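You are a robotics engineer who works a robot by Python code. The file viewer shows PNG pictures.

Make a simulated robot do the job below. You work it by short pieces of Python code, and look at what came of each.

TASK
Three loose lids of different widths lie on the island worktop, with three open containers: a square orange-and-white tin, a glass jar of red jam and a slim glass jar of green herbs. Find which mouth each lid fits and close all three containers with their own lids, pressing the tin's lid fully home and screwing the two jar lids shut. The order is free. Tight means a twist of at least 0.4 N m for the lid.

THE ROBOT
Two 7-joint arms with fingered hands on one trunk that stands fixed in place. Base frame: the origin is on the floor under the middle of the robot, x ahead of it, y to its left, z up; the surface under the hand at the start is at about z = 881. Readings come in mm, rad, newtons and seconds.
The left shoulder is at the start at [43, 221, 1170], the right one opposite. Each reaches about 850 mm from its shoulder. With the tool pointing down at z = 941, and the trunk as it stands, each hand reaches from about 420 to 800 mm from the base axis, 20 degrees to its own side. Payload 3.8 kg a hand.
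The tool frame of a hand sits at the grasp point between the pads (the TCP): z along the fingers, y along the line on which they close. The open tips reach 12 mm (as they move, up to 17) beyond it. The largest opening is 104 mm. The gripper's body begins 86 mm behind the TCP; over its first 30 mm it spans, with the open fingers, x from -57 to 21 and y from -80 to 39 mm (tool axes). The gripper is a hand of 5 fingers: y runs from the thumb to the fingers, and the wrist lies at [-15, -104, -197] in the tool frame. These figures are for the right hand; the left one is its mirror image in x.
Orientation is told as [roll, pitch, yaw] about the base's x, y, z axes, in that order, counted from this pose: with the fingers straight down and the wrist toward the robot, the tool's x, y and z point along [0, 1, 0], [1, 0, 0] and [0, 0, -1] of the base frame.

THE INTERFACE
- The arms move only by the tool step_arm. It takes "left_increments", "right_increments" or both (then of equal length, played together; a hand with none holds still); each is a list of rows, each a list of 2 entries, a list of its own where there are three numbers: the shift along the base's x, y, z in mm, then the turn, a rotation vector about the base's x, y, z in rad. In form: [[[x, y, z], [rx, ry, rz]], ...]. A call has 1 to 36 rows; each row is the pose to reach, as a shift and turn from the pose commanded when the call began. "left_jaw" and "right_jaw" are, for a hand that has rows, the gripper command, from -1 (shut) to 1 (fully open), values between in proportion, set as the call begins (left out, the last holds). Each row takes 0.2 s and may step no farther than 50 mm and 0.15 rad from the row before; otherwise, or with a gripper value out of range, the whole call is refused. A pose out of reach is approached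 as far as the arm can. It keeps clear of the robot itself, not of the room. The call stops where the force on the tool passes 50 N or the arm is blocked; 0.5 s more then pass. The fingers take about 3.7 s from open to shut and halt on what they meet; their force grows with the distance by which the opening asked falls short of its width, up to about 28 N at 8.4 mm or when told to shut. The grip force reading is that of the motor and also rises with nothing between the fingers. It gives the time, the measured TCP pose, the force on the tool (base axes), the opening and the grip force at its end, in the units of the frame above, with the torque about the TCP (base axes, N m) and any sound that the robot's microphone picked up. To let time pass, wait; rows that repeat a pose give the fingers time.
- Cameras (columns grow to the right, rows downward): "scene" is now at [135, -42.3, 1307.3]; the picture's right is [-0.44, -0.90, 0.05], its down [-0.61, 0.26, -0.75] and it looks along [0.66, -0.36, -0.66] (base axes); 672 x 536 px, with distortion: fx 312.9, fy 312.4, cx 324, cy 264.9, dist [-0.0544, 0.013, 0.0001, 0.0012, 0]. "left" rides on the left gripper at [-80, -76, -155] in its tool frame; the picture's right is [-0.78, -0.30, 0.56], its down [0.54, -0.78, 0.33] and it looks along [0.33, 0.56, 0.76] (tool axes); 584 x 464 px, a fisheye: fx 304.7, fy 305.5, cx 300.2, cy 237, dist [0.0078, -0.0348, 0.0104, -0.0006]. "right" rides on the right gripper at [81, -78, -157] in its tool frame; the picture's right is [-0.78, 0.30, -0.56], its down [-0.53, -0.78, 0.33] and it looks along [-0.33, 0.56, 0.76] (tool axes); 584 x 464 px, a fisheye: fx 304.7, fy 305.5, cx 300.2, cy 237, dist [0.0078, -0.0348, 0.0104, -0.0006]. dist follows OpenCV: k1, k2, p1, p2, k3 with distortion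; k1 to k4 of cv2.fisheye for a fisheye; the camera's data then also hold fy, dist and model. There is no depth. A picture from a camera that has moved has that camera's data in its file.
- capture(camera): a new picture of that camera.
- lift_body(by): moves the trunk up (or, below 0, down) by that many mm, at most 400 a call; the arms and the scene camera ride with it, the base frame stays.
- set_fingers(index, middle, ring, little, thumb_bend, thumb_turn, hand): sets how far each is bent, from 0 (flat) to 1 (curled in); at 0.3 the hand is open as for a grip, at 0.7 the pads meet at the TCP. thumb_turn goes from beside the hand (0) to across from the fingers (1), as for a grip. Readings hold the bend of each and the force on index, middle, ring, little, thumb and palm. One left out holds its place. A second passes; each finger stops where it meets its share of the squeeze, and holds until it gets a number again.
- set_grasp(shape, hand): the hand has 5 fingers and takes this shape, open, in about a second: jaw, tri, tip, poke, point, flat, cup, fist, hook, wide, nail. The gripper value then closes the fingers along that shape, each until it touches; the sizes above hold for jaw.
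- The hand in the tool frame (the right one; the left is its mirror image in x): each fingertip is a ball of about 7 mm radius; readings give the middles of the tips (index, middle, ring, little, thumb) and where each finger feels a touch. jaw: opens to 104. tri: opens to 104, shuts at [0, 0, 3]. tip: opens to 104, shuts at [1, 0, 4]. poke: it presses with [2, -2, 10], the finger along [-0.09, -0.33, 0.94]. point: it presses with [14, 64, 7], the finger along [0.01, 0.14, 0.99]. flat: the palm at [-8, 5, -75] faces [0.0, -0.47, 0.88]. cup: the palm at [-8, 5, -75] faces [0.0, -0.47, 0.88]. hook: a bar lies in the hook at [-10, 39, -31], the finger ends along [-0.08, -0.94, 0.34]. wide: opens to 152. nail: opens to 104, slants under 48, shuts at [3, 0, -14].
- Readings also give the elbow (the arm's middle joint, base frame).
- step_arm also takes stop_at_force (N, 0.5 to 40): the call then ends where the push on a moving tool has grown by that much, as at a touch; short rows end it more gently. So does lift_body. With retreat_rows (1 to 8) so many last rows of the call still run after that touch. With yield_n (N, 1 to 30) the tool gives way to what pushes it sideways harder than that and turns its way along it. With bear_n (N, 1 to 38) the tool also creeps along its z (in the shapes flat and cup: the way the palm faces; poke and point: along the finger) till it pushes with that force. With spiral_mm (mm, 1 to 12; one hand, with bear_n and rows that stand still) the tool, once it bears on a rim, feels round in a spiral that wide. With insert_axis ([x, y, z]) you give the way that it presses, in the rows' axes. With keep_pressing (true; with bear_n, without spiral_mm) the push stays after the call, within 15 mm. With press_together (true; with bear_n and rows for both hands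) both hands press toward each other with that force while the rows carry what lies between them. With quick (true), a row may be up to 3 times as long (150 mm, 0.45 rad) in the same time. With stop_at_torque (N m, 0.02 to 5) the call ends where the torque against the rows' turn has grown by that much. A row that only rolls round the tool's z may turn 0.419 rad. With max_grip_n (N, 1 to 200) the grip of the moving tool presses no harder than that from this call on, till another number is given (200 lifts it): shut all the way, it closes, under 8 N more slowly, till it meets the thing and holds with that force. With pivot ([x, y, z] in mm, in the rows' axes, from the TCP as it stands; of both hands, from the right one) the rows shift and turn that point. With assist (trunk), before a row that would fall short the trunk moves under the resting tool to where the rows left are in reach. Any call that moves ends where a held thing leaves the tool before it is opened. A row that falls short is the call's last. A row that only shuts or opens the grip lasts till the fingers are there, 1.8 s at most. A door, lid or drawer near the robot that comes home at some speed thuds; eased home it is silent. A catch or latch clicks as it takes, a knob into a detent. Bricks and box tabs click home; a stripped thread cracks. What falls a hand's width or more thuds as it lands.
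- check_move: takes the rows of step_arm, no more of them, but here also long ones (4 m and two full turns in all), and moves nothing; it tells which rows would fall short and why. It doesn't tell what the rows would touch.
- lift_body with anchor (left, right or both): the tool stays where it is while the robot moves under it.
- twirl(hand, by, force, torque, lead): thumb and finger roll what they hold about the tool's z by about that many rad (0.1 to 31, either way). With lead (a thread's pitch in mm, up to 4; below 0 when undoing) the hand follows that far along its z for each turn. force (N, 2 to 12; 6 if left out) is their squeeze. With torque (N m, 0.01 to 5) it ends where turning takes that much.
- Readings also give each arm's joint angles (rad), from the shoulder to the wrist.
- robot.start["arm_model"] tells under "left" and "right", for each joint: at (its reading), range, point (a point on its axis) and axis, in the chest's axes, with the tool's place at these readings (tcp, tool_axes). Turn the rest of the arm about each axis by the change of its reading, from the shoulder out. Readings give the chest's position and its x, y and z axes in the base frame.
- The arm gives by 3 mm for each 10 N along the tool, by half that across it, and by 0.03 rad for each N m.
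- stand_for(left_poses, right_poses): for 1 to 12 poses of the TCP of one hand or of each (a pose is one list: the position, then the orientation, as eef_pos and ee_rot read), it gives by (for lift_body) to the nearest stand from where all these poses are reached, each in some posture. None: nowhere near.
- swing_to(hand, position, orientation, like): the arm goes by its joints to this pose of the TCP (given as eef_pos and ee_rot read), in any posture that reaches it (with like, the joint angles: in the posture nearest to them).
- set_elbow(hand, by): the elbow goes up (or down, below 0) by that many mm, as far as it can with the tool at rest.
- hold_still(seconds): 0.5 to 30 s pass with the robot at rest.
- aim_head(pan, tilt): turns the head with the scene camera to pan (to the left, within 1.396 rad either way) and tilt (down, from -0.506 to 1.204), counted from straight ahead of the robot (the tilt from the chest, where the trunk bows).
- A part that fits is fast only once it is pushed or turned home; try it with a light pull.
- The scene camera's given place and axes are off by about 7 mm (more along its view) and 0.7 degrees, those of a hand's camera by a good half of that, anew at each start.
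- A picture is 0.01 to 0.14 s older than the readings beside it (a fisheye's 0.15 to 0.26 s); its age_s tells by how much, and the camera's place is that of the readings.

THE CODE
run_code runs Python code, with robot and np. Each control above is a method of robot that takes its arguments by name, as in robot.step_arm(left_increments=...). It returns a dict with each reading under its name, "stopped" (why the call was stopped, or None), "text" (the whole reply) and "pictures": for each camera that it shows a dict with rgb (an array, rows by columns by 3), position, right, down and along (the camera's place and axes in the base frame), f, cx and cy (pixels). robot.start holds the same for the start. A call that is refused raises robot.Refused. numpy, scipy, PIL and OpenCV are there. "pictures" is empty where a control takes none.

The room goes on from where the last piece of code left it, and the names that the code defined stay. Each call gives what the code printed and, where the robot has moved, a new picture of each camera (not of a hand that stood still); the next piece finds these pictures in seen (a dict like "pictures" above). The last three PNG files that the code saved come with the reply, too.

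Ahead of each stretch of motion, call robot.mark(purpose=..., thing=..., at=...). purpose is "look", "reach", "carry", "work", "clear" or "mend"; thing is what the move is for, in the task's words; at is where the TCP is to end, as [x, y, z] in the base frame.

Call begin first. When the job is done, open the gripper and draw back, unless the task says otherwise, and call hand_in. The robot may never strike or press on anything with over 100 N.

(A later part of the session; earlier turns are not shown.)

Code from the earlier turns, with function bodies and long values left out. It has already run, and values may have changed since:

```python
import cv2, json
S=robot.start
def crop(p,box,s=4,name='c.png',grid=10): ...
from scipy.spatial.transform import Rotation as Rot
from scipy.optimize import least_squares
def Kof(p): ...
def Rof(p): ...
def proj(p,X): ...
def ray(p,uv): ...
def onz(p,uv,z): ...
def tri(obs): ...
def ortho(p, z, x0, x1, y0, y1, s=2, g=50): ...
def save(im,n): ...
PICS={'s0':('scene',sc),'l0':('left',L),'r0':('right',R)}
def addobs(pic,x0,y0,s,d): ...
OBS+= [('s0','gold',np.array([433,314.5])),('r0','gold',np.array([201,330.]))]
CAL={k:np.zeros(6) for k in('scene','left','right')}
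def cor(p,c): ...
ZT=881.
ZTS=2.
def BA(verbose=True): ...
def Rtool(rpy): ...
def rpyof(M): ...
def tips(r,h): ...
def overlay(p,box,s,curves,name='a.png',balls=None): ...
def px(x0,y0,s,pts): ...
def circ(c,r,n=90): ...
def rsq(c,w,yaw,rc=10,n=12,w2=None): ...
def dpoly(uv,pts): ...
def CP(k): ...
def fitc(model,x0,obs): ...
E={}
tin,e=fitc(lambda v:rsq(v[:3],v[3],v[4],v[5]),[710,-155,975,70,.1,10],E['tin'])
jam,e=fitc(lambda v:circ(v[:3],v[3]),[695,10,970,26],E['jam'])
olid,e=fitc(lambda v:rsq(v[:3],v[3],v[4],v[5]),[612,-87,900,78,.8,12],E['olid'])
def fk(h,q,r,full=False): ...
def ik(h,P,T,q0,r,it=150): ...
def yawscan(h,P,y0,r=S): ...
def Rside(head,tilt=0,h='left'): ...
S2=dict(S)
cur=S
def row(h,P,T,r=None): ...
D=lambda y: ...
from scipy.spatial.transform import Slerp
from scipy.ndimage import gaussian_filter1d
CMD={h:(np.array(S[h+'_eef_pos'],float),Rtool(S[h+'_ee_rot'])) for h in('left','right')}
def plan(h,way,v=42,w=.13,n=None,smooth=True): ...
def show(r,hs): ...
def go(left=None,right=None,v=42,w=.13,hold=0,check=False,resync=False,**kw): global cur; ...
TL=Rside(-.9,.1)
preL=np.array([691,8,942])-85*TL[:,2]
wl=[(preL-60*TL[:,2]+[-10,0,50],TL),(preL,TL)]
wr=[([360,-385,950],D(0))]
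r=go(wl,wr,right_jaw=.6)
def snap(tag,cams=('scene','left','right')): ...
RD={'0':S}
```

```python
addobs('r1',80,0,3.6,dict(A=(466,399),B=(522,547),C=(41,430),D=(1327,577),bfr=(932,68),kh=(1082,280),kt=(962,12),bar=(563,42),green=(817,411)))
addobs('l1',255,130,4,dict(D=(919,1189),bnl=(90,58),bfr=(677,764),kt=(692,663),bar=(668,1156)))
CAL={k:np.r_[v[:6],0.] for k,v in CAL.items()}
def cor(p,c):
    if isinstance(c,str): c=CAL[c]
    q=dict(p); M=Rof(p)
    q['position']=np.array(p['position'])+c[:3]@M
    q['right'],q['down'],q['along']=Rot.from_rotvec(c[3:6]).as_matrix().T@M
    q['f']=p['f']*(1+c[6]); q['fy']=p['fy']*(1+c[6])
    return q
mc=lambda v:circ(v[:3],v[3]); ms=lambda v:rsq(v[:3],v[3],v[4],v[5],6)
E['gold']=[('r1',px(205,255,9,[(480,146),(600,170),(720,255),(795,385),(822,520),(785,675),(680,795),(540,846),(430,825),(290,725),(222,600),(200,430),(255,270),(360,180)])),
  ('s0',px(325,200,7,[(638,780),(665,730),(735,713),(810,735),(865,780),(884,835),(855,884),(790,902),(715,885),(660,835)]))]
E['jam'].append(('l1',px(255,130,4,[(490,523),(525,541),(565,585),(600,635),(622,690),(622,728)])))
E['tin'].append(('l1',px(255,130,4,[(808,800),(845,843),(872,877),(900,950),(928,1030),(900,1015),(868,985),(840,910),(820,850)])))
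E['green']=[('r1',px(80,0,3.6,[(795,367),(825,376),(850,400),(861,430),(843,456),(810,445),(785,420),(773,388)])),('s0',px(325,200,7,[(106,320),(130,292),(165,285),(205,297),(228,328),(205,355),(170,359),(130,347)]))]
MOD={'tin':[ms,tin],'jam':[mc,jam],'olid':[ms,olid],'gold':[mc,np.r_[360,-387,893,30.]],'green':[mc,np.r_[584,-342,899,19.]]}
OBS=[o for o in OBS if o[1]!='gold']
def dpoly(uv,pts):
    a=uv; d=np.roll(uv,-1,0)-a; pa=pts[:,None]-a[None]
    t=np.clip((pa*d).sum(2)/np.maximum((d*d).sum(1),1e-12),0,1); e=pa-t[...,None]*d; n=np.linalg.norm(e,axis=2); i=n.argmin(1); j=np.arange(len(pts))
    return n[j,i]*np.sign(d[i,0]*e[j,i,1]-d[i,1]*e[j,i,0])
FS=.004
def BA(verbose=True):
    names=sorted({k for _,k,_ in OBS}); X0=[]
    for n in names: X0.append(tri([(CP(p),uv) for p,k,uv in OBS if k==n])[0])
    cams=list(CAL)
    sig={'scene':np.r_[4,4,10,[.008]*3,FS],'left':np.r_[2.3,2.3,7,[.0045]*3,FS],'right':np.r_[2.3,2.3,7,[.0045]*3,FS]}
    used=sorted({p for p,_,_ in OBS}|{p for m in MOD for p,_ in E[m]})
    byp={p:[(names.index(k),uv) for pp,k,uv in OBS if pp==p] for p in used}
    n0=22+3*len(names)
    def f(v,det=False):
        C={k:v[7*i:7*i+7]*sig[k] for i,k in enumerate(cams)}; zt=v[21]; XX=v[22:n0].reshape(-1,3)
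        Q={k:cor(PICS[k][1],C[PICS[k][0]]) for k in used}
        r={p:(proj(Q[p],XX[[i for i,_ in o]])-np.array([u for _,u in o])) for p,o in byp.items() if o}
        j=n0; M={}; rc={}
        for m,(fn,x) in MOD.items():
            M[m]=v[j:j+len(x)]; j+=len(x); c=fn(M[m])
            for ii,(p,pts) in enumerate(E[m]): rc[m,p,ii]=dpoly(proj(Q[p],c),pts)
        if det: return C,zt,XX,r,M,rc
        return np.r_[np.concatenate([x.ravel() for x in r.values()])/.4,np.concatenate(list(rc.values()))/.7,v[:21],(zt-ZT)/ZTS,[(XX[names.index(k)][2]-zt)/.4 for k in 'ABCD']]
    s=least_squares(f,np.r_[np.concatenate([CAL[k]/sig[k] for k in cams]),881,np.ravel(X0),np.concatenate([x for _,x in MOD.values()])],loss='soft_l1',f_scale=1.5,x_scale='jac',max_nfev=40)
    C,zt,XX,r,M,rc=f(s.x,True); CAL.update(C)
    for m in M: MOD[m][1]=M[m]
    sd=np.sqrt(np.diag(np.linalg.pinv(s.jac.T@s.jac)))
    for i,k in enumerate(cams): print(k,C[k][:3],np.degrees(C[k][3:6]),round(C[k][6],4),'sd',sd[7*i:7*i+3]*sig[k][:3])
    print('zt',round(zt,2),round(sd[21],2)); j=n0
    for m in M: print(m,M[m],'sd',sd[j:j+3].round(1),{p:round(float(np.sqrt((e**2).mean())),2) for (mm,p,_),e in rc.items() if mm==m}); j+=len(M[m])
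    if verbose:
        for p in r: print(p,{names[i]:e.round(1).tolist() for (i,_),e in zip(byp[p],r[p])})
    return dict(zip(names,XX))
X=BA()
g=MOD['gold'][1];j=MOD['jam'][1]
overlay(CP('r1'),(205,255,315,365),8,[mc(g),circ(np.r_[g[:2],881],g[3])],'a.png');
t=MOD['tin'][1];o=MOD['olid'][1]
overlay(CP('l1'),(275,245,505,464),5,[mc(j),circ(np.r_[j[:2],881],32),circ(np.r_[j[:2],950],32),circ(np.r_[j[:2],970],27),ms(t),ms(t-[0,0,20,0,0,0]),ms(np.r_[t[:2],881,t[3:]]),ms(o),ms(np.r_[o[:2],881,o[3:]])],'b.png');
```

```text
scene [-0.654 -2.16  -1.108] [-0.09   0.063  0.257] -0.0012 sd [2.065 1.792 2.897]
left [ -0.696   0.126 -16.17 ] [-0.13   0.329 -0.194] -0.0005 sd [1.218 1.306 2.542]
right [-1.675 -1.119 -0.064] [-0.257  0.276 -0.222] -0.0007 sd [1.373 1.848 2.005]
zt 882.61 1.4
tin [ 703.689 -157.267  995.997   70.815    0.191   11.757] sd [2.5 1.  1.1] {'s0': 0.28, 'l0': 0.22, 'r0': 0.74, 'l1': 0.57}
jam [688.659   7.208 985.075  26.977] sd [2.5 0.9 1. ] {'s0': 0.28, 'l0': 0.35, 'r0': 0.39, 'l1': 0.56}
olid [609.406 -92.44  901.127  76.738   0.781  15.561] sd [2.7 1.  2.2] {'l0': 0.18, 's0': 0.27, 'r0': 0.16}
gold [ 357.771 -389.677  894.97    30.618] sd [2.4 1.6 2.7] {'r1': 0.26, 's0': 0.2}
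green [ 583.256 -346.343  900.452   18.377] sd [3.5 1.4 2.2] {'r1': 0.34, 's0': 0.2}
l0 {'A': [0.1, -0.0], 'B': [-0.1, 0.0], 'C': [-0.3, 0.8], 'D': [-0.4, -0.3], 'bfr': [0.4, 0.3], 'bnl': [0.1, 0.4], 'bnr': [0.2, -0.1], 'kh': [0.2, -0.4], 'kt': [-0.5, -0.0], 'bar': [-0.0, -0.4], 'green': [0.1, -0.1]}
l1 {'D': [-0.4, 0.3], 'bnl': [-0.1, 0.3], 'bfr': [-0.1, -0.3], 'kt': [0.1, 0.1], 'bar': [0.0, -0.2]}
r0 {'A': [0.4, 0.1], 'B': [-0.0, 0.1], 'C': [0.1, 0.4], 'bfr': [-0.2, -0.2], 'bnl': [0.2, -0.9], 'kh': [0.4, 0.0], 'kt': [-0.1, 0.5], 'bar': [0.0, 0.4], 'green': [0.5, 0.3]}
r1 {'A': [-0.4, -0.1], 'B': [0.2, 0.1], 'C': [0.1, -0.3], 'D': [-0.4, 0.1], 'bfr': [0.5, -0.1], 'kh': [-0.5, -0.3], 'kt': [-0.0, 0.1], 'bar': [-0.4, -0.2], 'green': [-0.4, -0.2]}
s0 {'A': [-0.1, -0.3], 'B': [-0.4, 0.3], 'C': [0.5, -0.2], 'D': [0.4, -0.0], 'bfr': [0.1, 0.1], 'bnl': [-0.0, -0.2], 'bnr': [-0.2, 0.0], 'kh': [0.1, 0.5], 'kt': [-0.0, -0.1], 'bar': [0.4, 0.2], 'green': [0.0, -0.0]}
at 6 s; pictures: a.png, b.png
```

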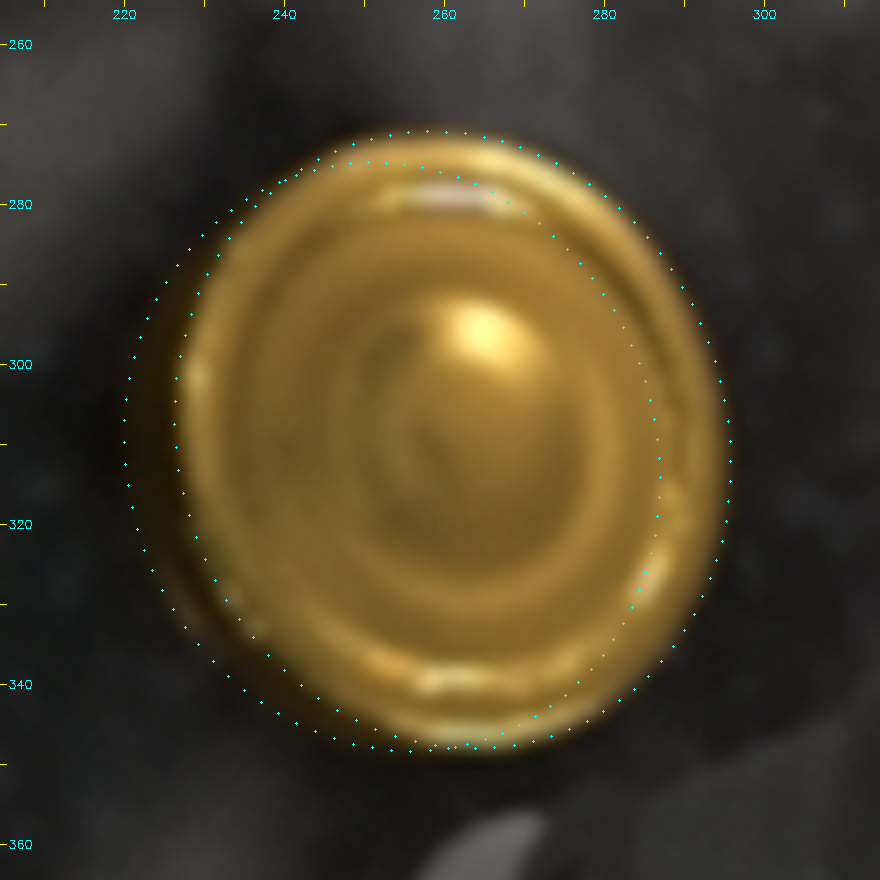

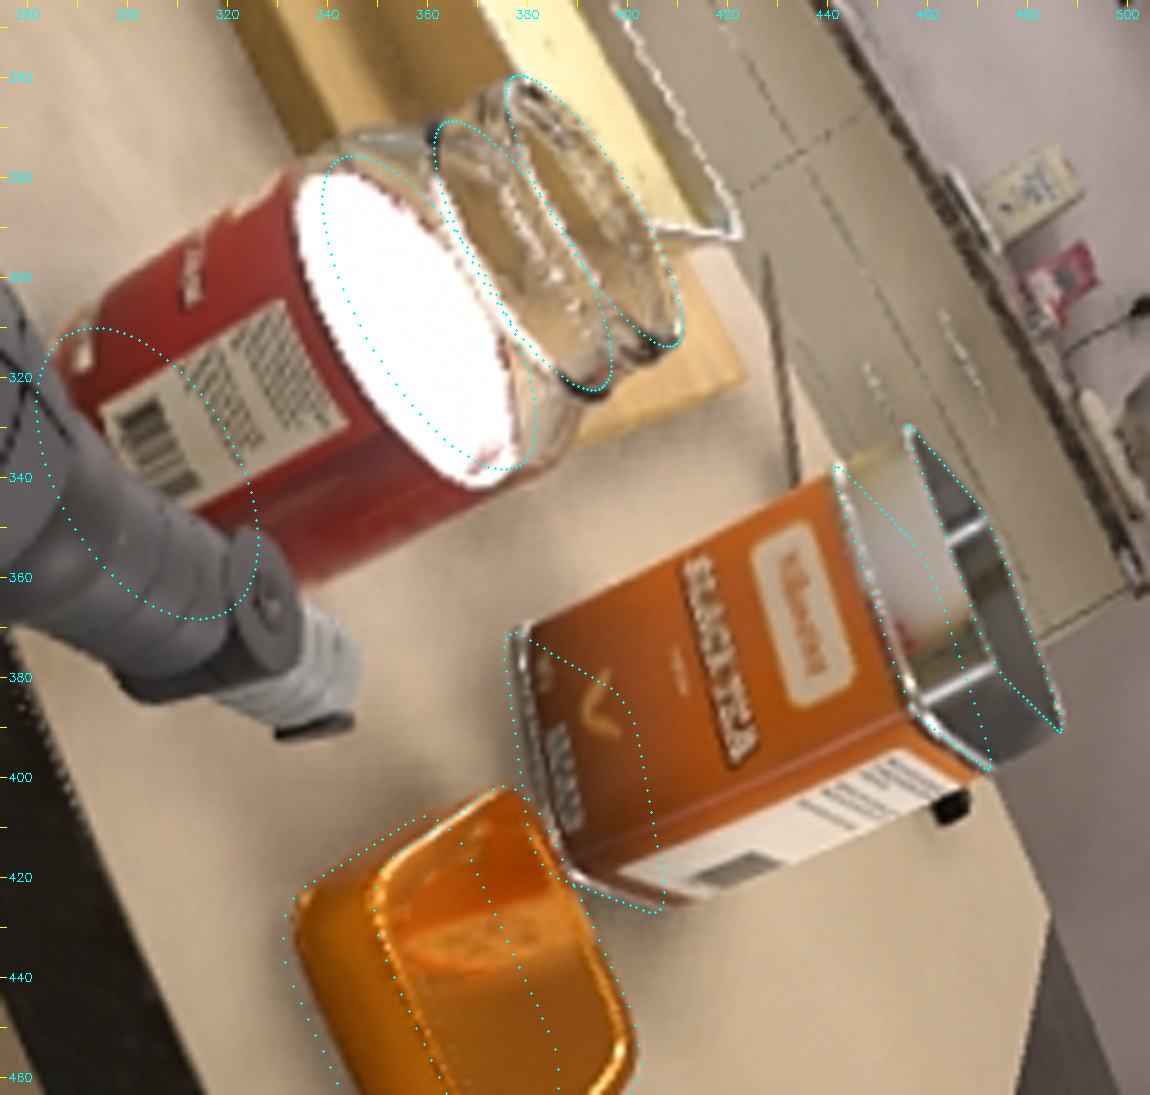

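```python
robot.mark(purpose='reach',thing='gold lid (right hand) and jam jar (left hand)',at=[358.5,-389,895])
gl=np.array([689,7.2,940])-2*TL[:,2]
r=go([(gl,TL)],[([359,-388.7,903],D(0))],v=30,right_jaw=.45)
print(r['right_fingertips'])
r=go(None,[([359,-388.7,892],D(0))],v=1.5,stop_at_force=2.5)
print(r['right_fingertips'])
```

```text
t 6.8 stopped: None
  left eef_pos=[688.1, 7.1, 939.0] ee_rot=[-1.47, -0.003, 0.67] force=[-1.0, 0.7, 0.5] moment=[0.02, 0.04, 0.03] opening=102.4 finger_force=0.2 finger forces=[0.0, 0.1, 0.0, 0.1, 0.1, 0.1]
  right eef_pos=[357.8, -389.3, 901.3] ee_rot=[0.0, 0.003, -0.002] force=[-0.5, 0.3, 0.2] moment=[-0.01, 0.0, 0.02] opening=74.5 finger_force=0.0 finger forces=[0.1, 0.0, 0.0, 0.1, 0.0, 0.0]
  > left joints allow a turn about the tool's z of: [0.349, -2.793]
  > right joints allow a turn about the tool's z of: [1.047, -3.491]
[[7.6, 43.8, 3.9], [-9.4, 44.1, 4.4], [-25.4, -7.0, -54.9], [-37.3, -7.3, -62.0], [0.5, -45.9, 3.3]]
t 9.5 stopped: stopped in row 9 (right hand): the force on the tool changed by as much as was asked; the commanded pose now lies on the row's line, as far along as the tool got
  right eef_pos=[358.3, -389.9, 893.7] ee_rot=[-0.001, -0.003, -0.002] force=[-0.6, 0.0, 2.8] moment=[-0.06, -0.13, -0.09] opening=74.6 finger_force=0.0 finger forces=[0.1, 2.5, 0.0, 0.0, 0.1, 0.0]
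  > right_touch: [-, [-11.1, 45.2, 12.2], -, -, -]
  > right joints allow a turn about the tool's z of: [1.047, -3.491]
  > stopped in row 9 (right hand): the force on the tool changed by as much as was asked; the commanded pose now lies on the row's line, as far along as the tool got
[[9.4, 44.6, 4.9], [-8.9, 44.3, 4.2], [-25.4, -7.0, -54.9], [-37.3, -7.3, -62.0], [0.5, -45.9, 3.3]]
at 10 s; pictures: scene, right, left
```

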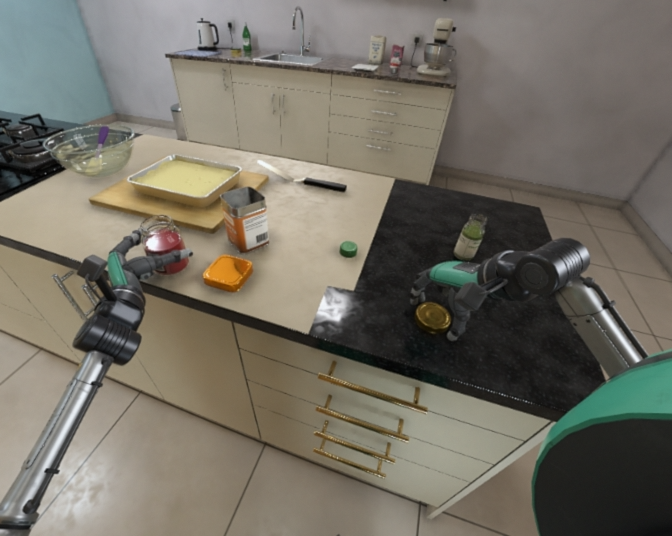

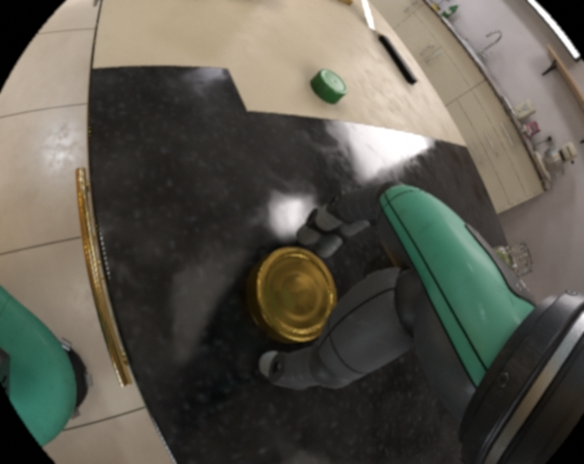

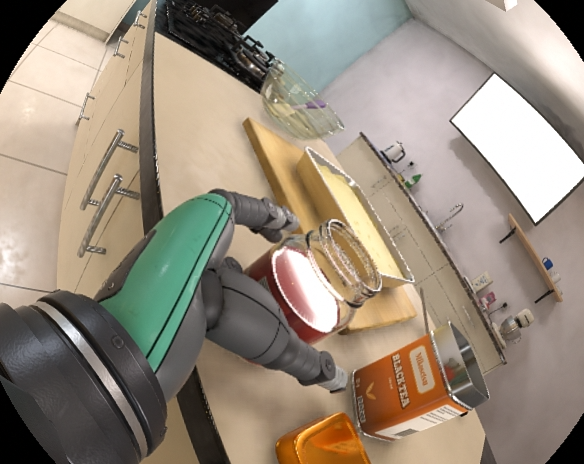

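```python
snap('2'); ZT=881.5; ZTS=.6
print(CMD['right'][0])
robot.mark(purpose='reach',thing='gold lid (right hand) and jam jar (left hand)',at=[358.5,-389.5,895])
r=go([(gl,TL)],[([358.3,-389.6,895],D(0))],hold=5,right_jaw=-1,left_jaw=-1,max_grip_n=16)
print(r['right_fingertips'],r['left_fingertips'])
```

```text
[ 358.3 -389.9  893.7]
t 11.2 stopped: None
  left eef_pos=[688.1, 6.9, 938.5] ee_rot=[-1.468, -0.001, 0.67] force=[0.8, -0.7, -1.0] moment=[0.01, 0.04, 0.04] opening=69.0 finger_force=14.9 finger forces=[0.3, 1.4, 0.1, 0.0, 1.0, 0.0]
  right eef_pos=[358.9, -389.1, 893.4] ee_rot=[-0.001, 0.0, 0.0] force=[0.3, 0.4, 0.8] moment=[-0.01, -0.02, 0.02] opening=54.9 finger_force=16.3 finger forces=[4.0, 2.9, 0.1, 0.1, 6.8, 0.0]
  > left_mean force: [0.33, 0.41, 0.16]
  > left_touch: [[-8.7, 39.5, 4.7], [8.2, 40.0, 5.6], -, -, [-0.2, -32.0, 1.9]]
  > right_mean force: [-0.08, 0.01, 0.14]
  > right_touch: [[8.2, 28.3, 3.8], [-7.2, 28.9, 4.1], -, -, [0.6, -30.7, 2.0]]
  > left joints allow a turn about the tool's z of: [0.349, -2.793]
  > right joints allow a turn about the tool's z of: [1.047, -3.491]
[[9.1, 32.6, 3.9], [-9.5, 33.8, 4.4], [-25.0, -7.2, -56.1], [-35.0, -8.2, -63.1], [0.1, -35.9, 2.9]] [[-9.2, 45.4, 4.2], [7.9, 44.2, 4.4], [25.1, -7.6, -54.8], [36.3, -7.7, -61.9], [-0.3, -37.1, 3.3]]
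at 11 s; pictures: scene, right, left
```

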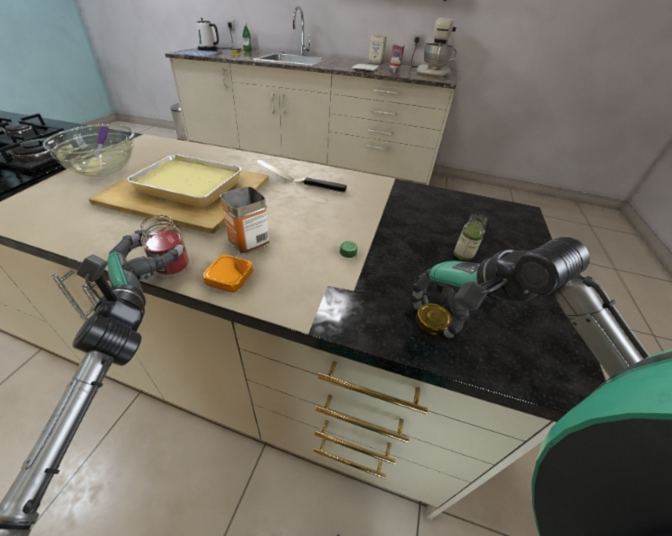

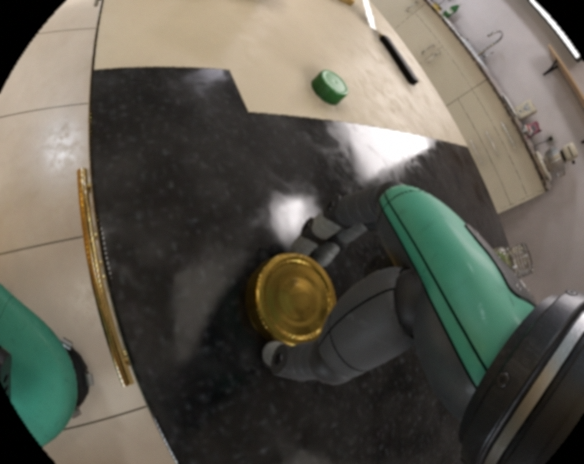

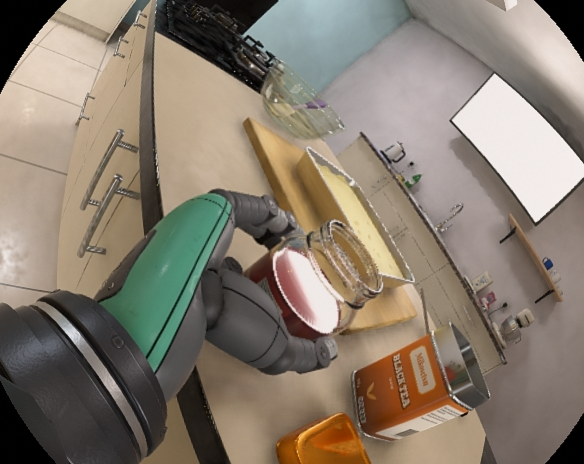

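```python
snap('3')
wr=[([358.3,-389.6,945],D(0)),([480,-244,1025],D(.35)),([680,-4,1030],D(.8)),([691,8.5,1010],D(.8))]
go(None,wr,check=True)
robot.mark(purpose='carry',thing='gold lid to the jam jar',at=[691,8.5,1010])
r=go(None,wr,v=35)
print(r['text'])
snap('4')
```

```text
16 every row is in reach
right fingertips at the last pose, as now bent (base frame): [[708.0, 39.0, 1005.0], [721.0, 27.0, 1005.0], [705.0, -13.0, 1065.0], [712.0, -21.0, 1072.0], [666.0, -17.0, 1006.0]]
t 15.5 stopped: None
  right eef_pos=[691.0, 10.0, 1010.6] ee_rot=[-0.001, 0.003, 0.803] force=[-0.5, -0.2, 0.5] moment=[0.01, 0.01, 0.03] opening=52.0 finger_force=16.0 finger forces=[8.9, 7.3, 0.0, 0.0, 15.8, 0.0]
  > left_touch: [[-8.6, 38.4, 5.0], [9.2, 37.6, 5.0], -, -, [-0.3, -32.1, 1.6]]
  > right_touch: [[8.8, 29.5, 3.9], [-7.0, 28.9, 4.2], -, -, [1.4, -31.5, 2.4]]
  > right joints allow a turn about the tool's z of: [1.396, -0.175]
time_s: 15.5
left_eef_pos: [688.4, 7.1, 938.6]
left_ee_rot: [-1.468, -0.003, 0.67]
left_force: [0.5, -0.7, 0.8]
left_moment: [0.0, -0.04, 0.01]
left_opening: 64.3
left_finger_force: 16.3
left_shape: tri
left_bend: [0.42, 0.43, 1.0, 1.0, 0.48, 1.0]
left_finger forces: [6.9, 8.1, 0.1, 0.1, 14.2, 0.0]
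left_fingertips: [[-8.2, 43.4, 4.1], [8.3, 42.8, 4.5], [25.2, -3.5, -65.8], [37.3, -6.5, -69.6], [-0.9, -36.8, 3.5]]
left_touch: [[-8.6, 38.4, 5.0], [9.2, 37.6, 5.0], -, -, [-0.3, -32.1, 1.6]]
left_joint angles: [0.574, 0.166, -0.565, 1.417, -0.501, -0.36, 2.374]
left_elbow: [192.0, 254.9, 923.6]
right_eef_pos: [691.0, 10.0, 1010.6]
right_ee_rot: [-0.001, 0.003, 0.803]
right_force: [-0.5, -0.2, 0.5]
right_moment: [0.01, 0.01, 0.03]
right_opening: 52.0
right_finger_force: 16.0
right_shape: tri
right_bend: [0.5, 0.5, 1.0, 1.0, 0.5, 1.0]
right_finger forces: [8.9, 7.3, 0.0, 0.0, 15.8, 0.0]
right_fingertips: [[9.1, 32.6, 3.9], [-8.7, 33.3, 5.0], [-25.0, -4.3, -65.7], [-37.3, -4.8, -69.7], [0.1, -35.9, 2.9]]
right_touch: [[8.8, 29.5, 3.9], [-7.0, 28.9, 4.2], -, -, [1.4, -31.5, 2.4]]
right_joint angles: [1.477, -0.007, -0.73, 0.681, 0.96, -1.264, -0.342]
right_elbow: [333.4, -200.6, 1132.5]
right joints allow a turn about the tool's z of: [1.396, -0.175]
trunk travel left (down, up): [-247.0, 209.0]
chest position: [3.8, 0.5, 1174.7]
chest axes: [[0.9932, 0.0, -0.1161], [0.0, 1.0, 0.0001], [0.1161, -0.0001, 0.9932]]
head pan, tilt: [-0.461, 0.613]
at 15 s; pictures: scene, right, left
```

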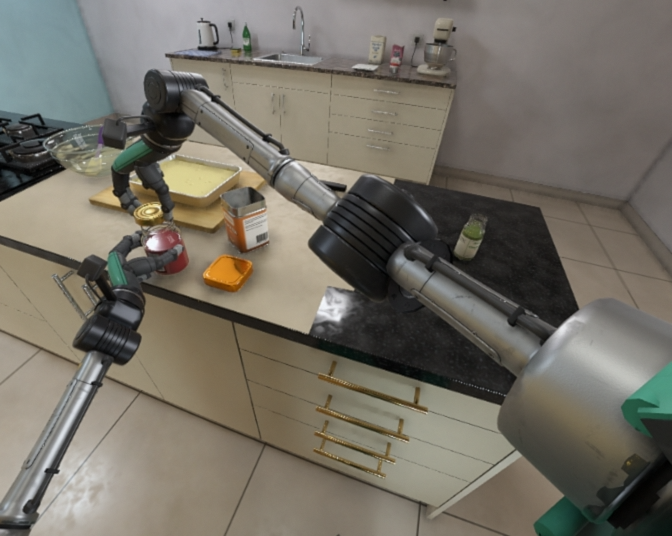

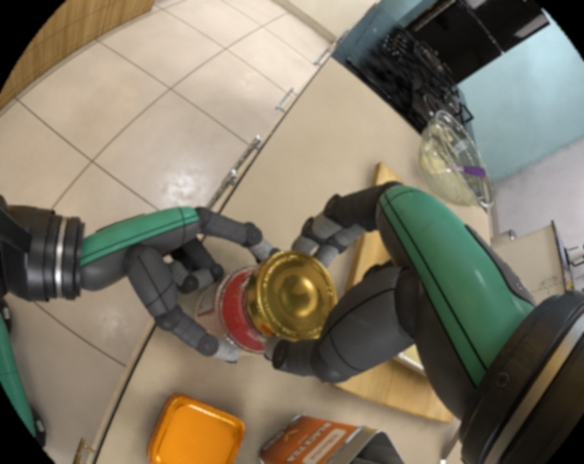

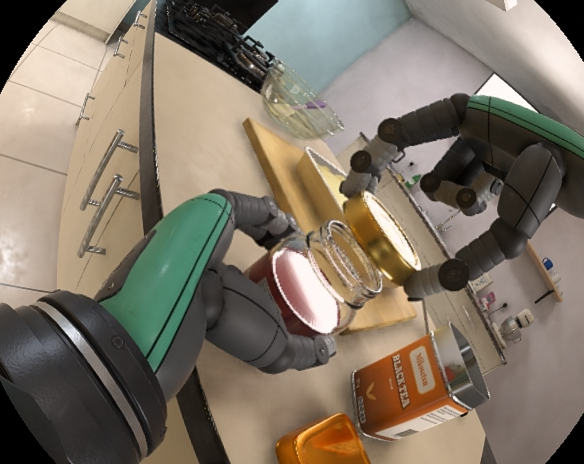

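```python
crop(PICS['l4'][1],(290,175,440,325),7,'a.png');
a=crop(PICS['r4'][1],(200,235,350,375),5,None);b=crop(PICS['r3'][1],(200,235,350,375),5,None);save(np.hstack([a,b]),'b.png')
crop(PICS['s4'][1],(115,190,205,280),10,'c.png');
```

```text
at 15 s; pictures: a.png, b.png, c.png
```

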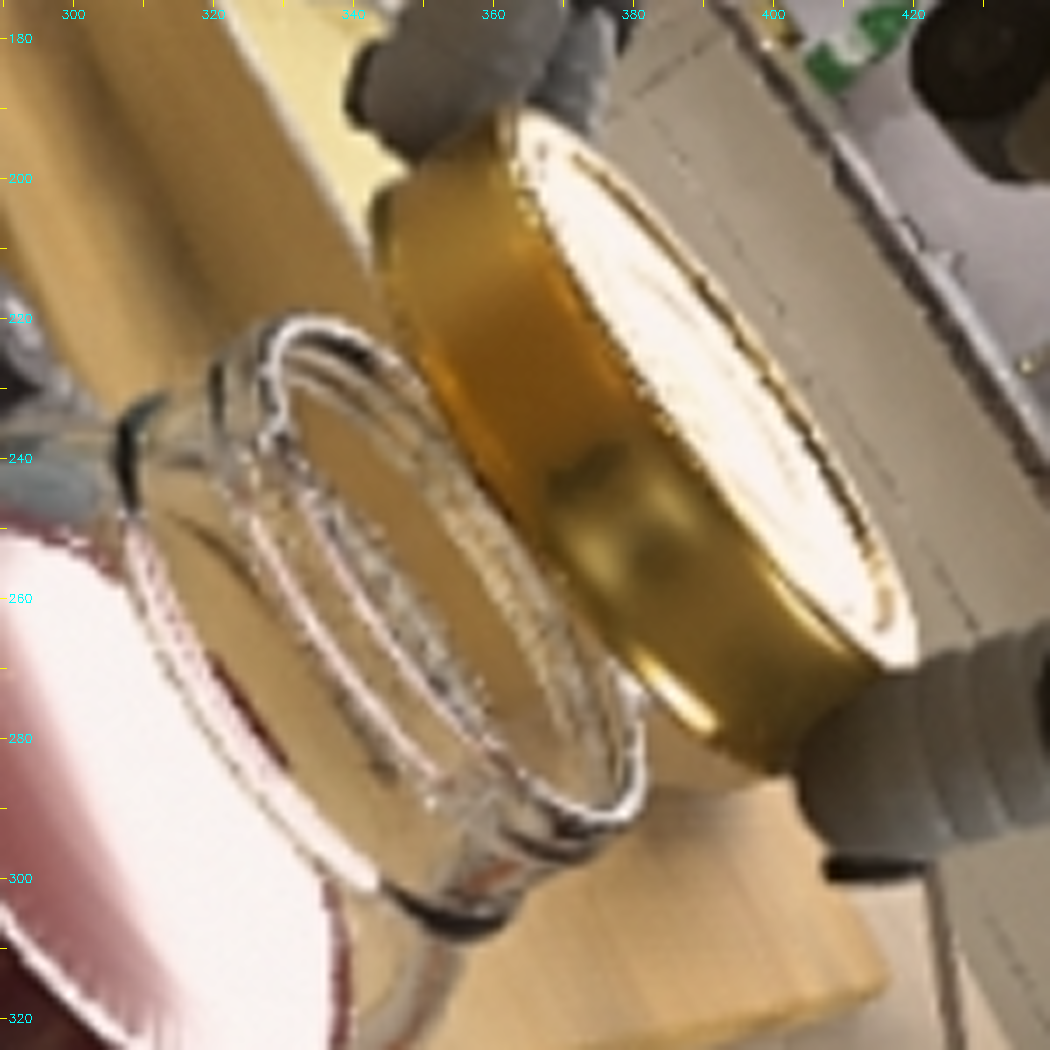

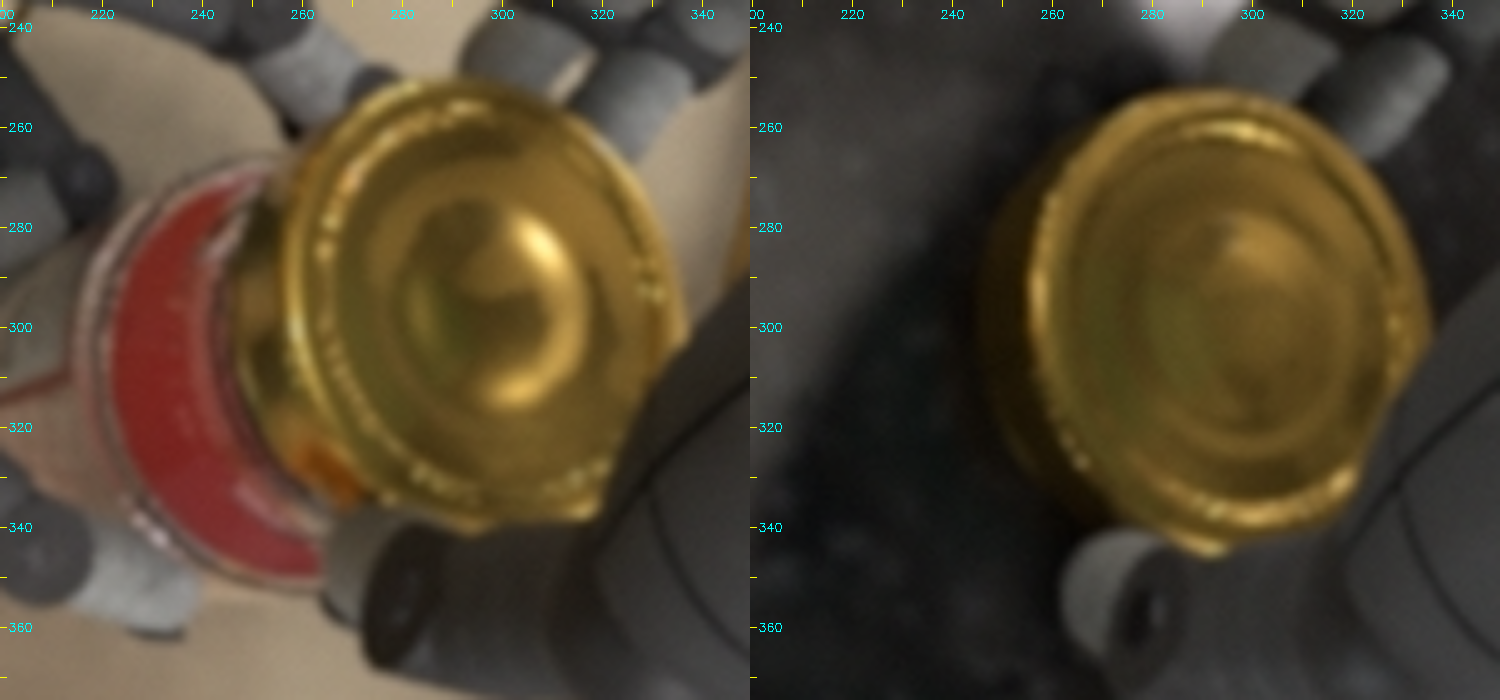

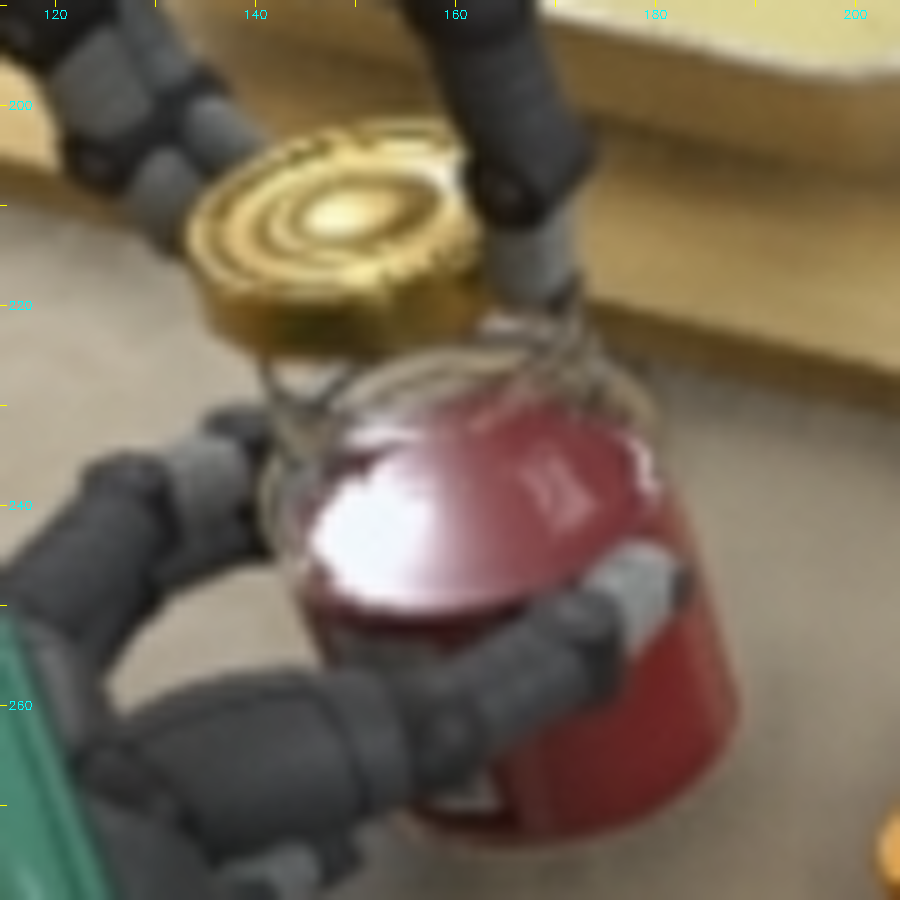

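```python
def tcirc(v,dz=0,dr=0):
    c=circ([0,0,dz],v[3]+dr); return c@Rot.from_rotvec([v[4],v[5],0]).as_matrix().T+v[:3]
E['gold4']=[('l4',px(290,175,7,[(525,109),(580,137),(660,215),(740,315),(820,435),(885,550),(918,640),(850,655),(780,590),(700,490),(620,375),(550,255),(503,160)])),
 ('r4',px(200,235,5,[(450,76),(540,103),(620,170),(670,255),(688,325),(470,535),(390,505),(320,425),(287,325),(292,210),(340,125),(390,88)])),
 ('s4',px(115,190,10,[(186,238),(225,180),(310,135),(420,118),(235,287),(320,293),(420,270)]))]
E['jam4']=[('l4',px(290,175,7,[(310,314),(365,330),(415,372),(262,370),(278,330),(640,700),(645,780),(610,826),(560,818),(480,765),(400,690),(335,585),(275,455)]))]
MOD['gold4']=[tcirc,np.array([691,10,1012,30.5,0,0.])]
E['jam'].append(('l4',E['jam4'][0][1]))
a=PICS['l2'][1]['rgb'];b=PICS['l4'][1]['rgb']
def shift(a,b,box):
    x0,y0,x1,y1=box; g=lambda i:cv2.cvtColor(np.ascontiguousarray(i[y0:y1,x0:x1]),cv2.COLOR_RGB2GRAY).astype(np.float32)
    cc,W=cv2.findTransformECC(g(a),g(b),np.eye(2,3,dtype=np.float32),cv2.MOTION_TRANSLATION,(3,100,1e-5),None,1); return W[:,2],round(cc,3)
print('jar shift',shift(a,b,(295,235,345,310)),'tin shift',shift(a,b,(370,345,460,430)))
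X=BA(False)
q=CP('r4'); im=crop(q,(140,140,500,464),3.5,None)
for k,x in X.items():
    u=(proj(q,x)[0]-[140,140]+.5)*3.5
    if 0<u[0]<2000 and 0<u[1]<2000: print(k,u.round())
save(im,'a.png')
j=MOD['jam'][1];g=MOD['gold4'][1]
overlay(CP('l4'),(290,175,440,325),7,[mc(j),tcirc(g),tcirc(g,-13),circ(j[:3]-[0,0,15],27)],'b.png');
overlay(CP('r4'),(140,235,410,464),5,[mc(j),tcirc(g),circ(np.r_[j[:2],946],35),circ(np.r_[j[:2],884],35),ms(MOD['olid'][1]),ms(MOD['tin'][1])],'c.png',tips(cur,'left')[[0,4]]);
```

```text
jar shift (array([0.35 , 1.153], dtype=float32), 0.967) tin shift (array([0.239, 0.439], dtype=float32), 0.968)
scene [ 0.009 -2.603 -0.547] [-0.157  0.     0.348] -0.0017 sd [1.669 1.647 2.346]
left [  0.101  -1.917 -15.847] [-0.289  0.196 -0.038] -0.0021 sd [0.981 0.983 1.69 ]
right [-1.716 -0.713  0.276] [-0.223  0.236 -0.166] 0.0003 sd [1.131 0.945 1.355]
zt 881.8 0.59
tin [ 703.801 -157.466  996.076   70.709    0.184   11.419] sd [1.8 0.7 0.8] {'s0': 0.3, 'l0': 0.21, 'r0': 0.74, 'l1': 0.56}
jam [689.23    7.04  985.048  27.3  ] sd [1.8 0.6 0.7] {'s0': 0.25, 'l0': 0.37, 'r0': 0.58, 'l1': 0.72, 'l4': 1.21}
olid [609.963 -92.399 900.577  76.865   0.781  15.582] sd [2.1 0.8 2. ] {'l0': 0.17, 's0': 0.26, 'r0': 0.17}
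gold [ 357.951 -389.927  893.979   30.656] sd [1.7 1.4 2.3] {'r1': 0.26, 's0': 0.19}
green [ 583.536 -346.556  899.715   18.381] sd [3.1 1.2 1.9] {'r1': 0.35, 's0': 0.22}
gold4 [ 687.117    7.742 1013.304   29.215   -0.018   -0.023] sd [1.5 0.9 0.7] {'l4': 0.28, 'r4': 0.66, 's4': 0.41}
A [ 141. 1544.]
B [ 120. 1627.]
D [1014. 1507.]
bar [ 531. 1225.]
bfr [1079.  989.]
bnl [835.  75.]
bnr [643. 845.]
green [ 471. 1607.]
kh [1010. 1288.]
kt [1166.  909.]
at 15 s; pictures: a.png, b.png, c.png
```

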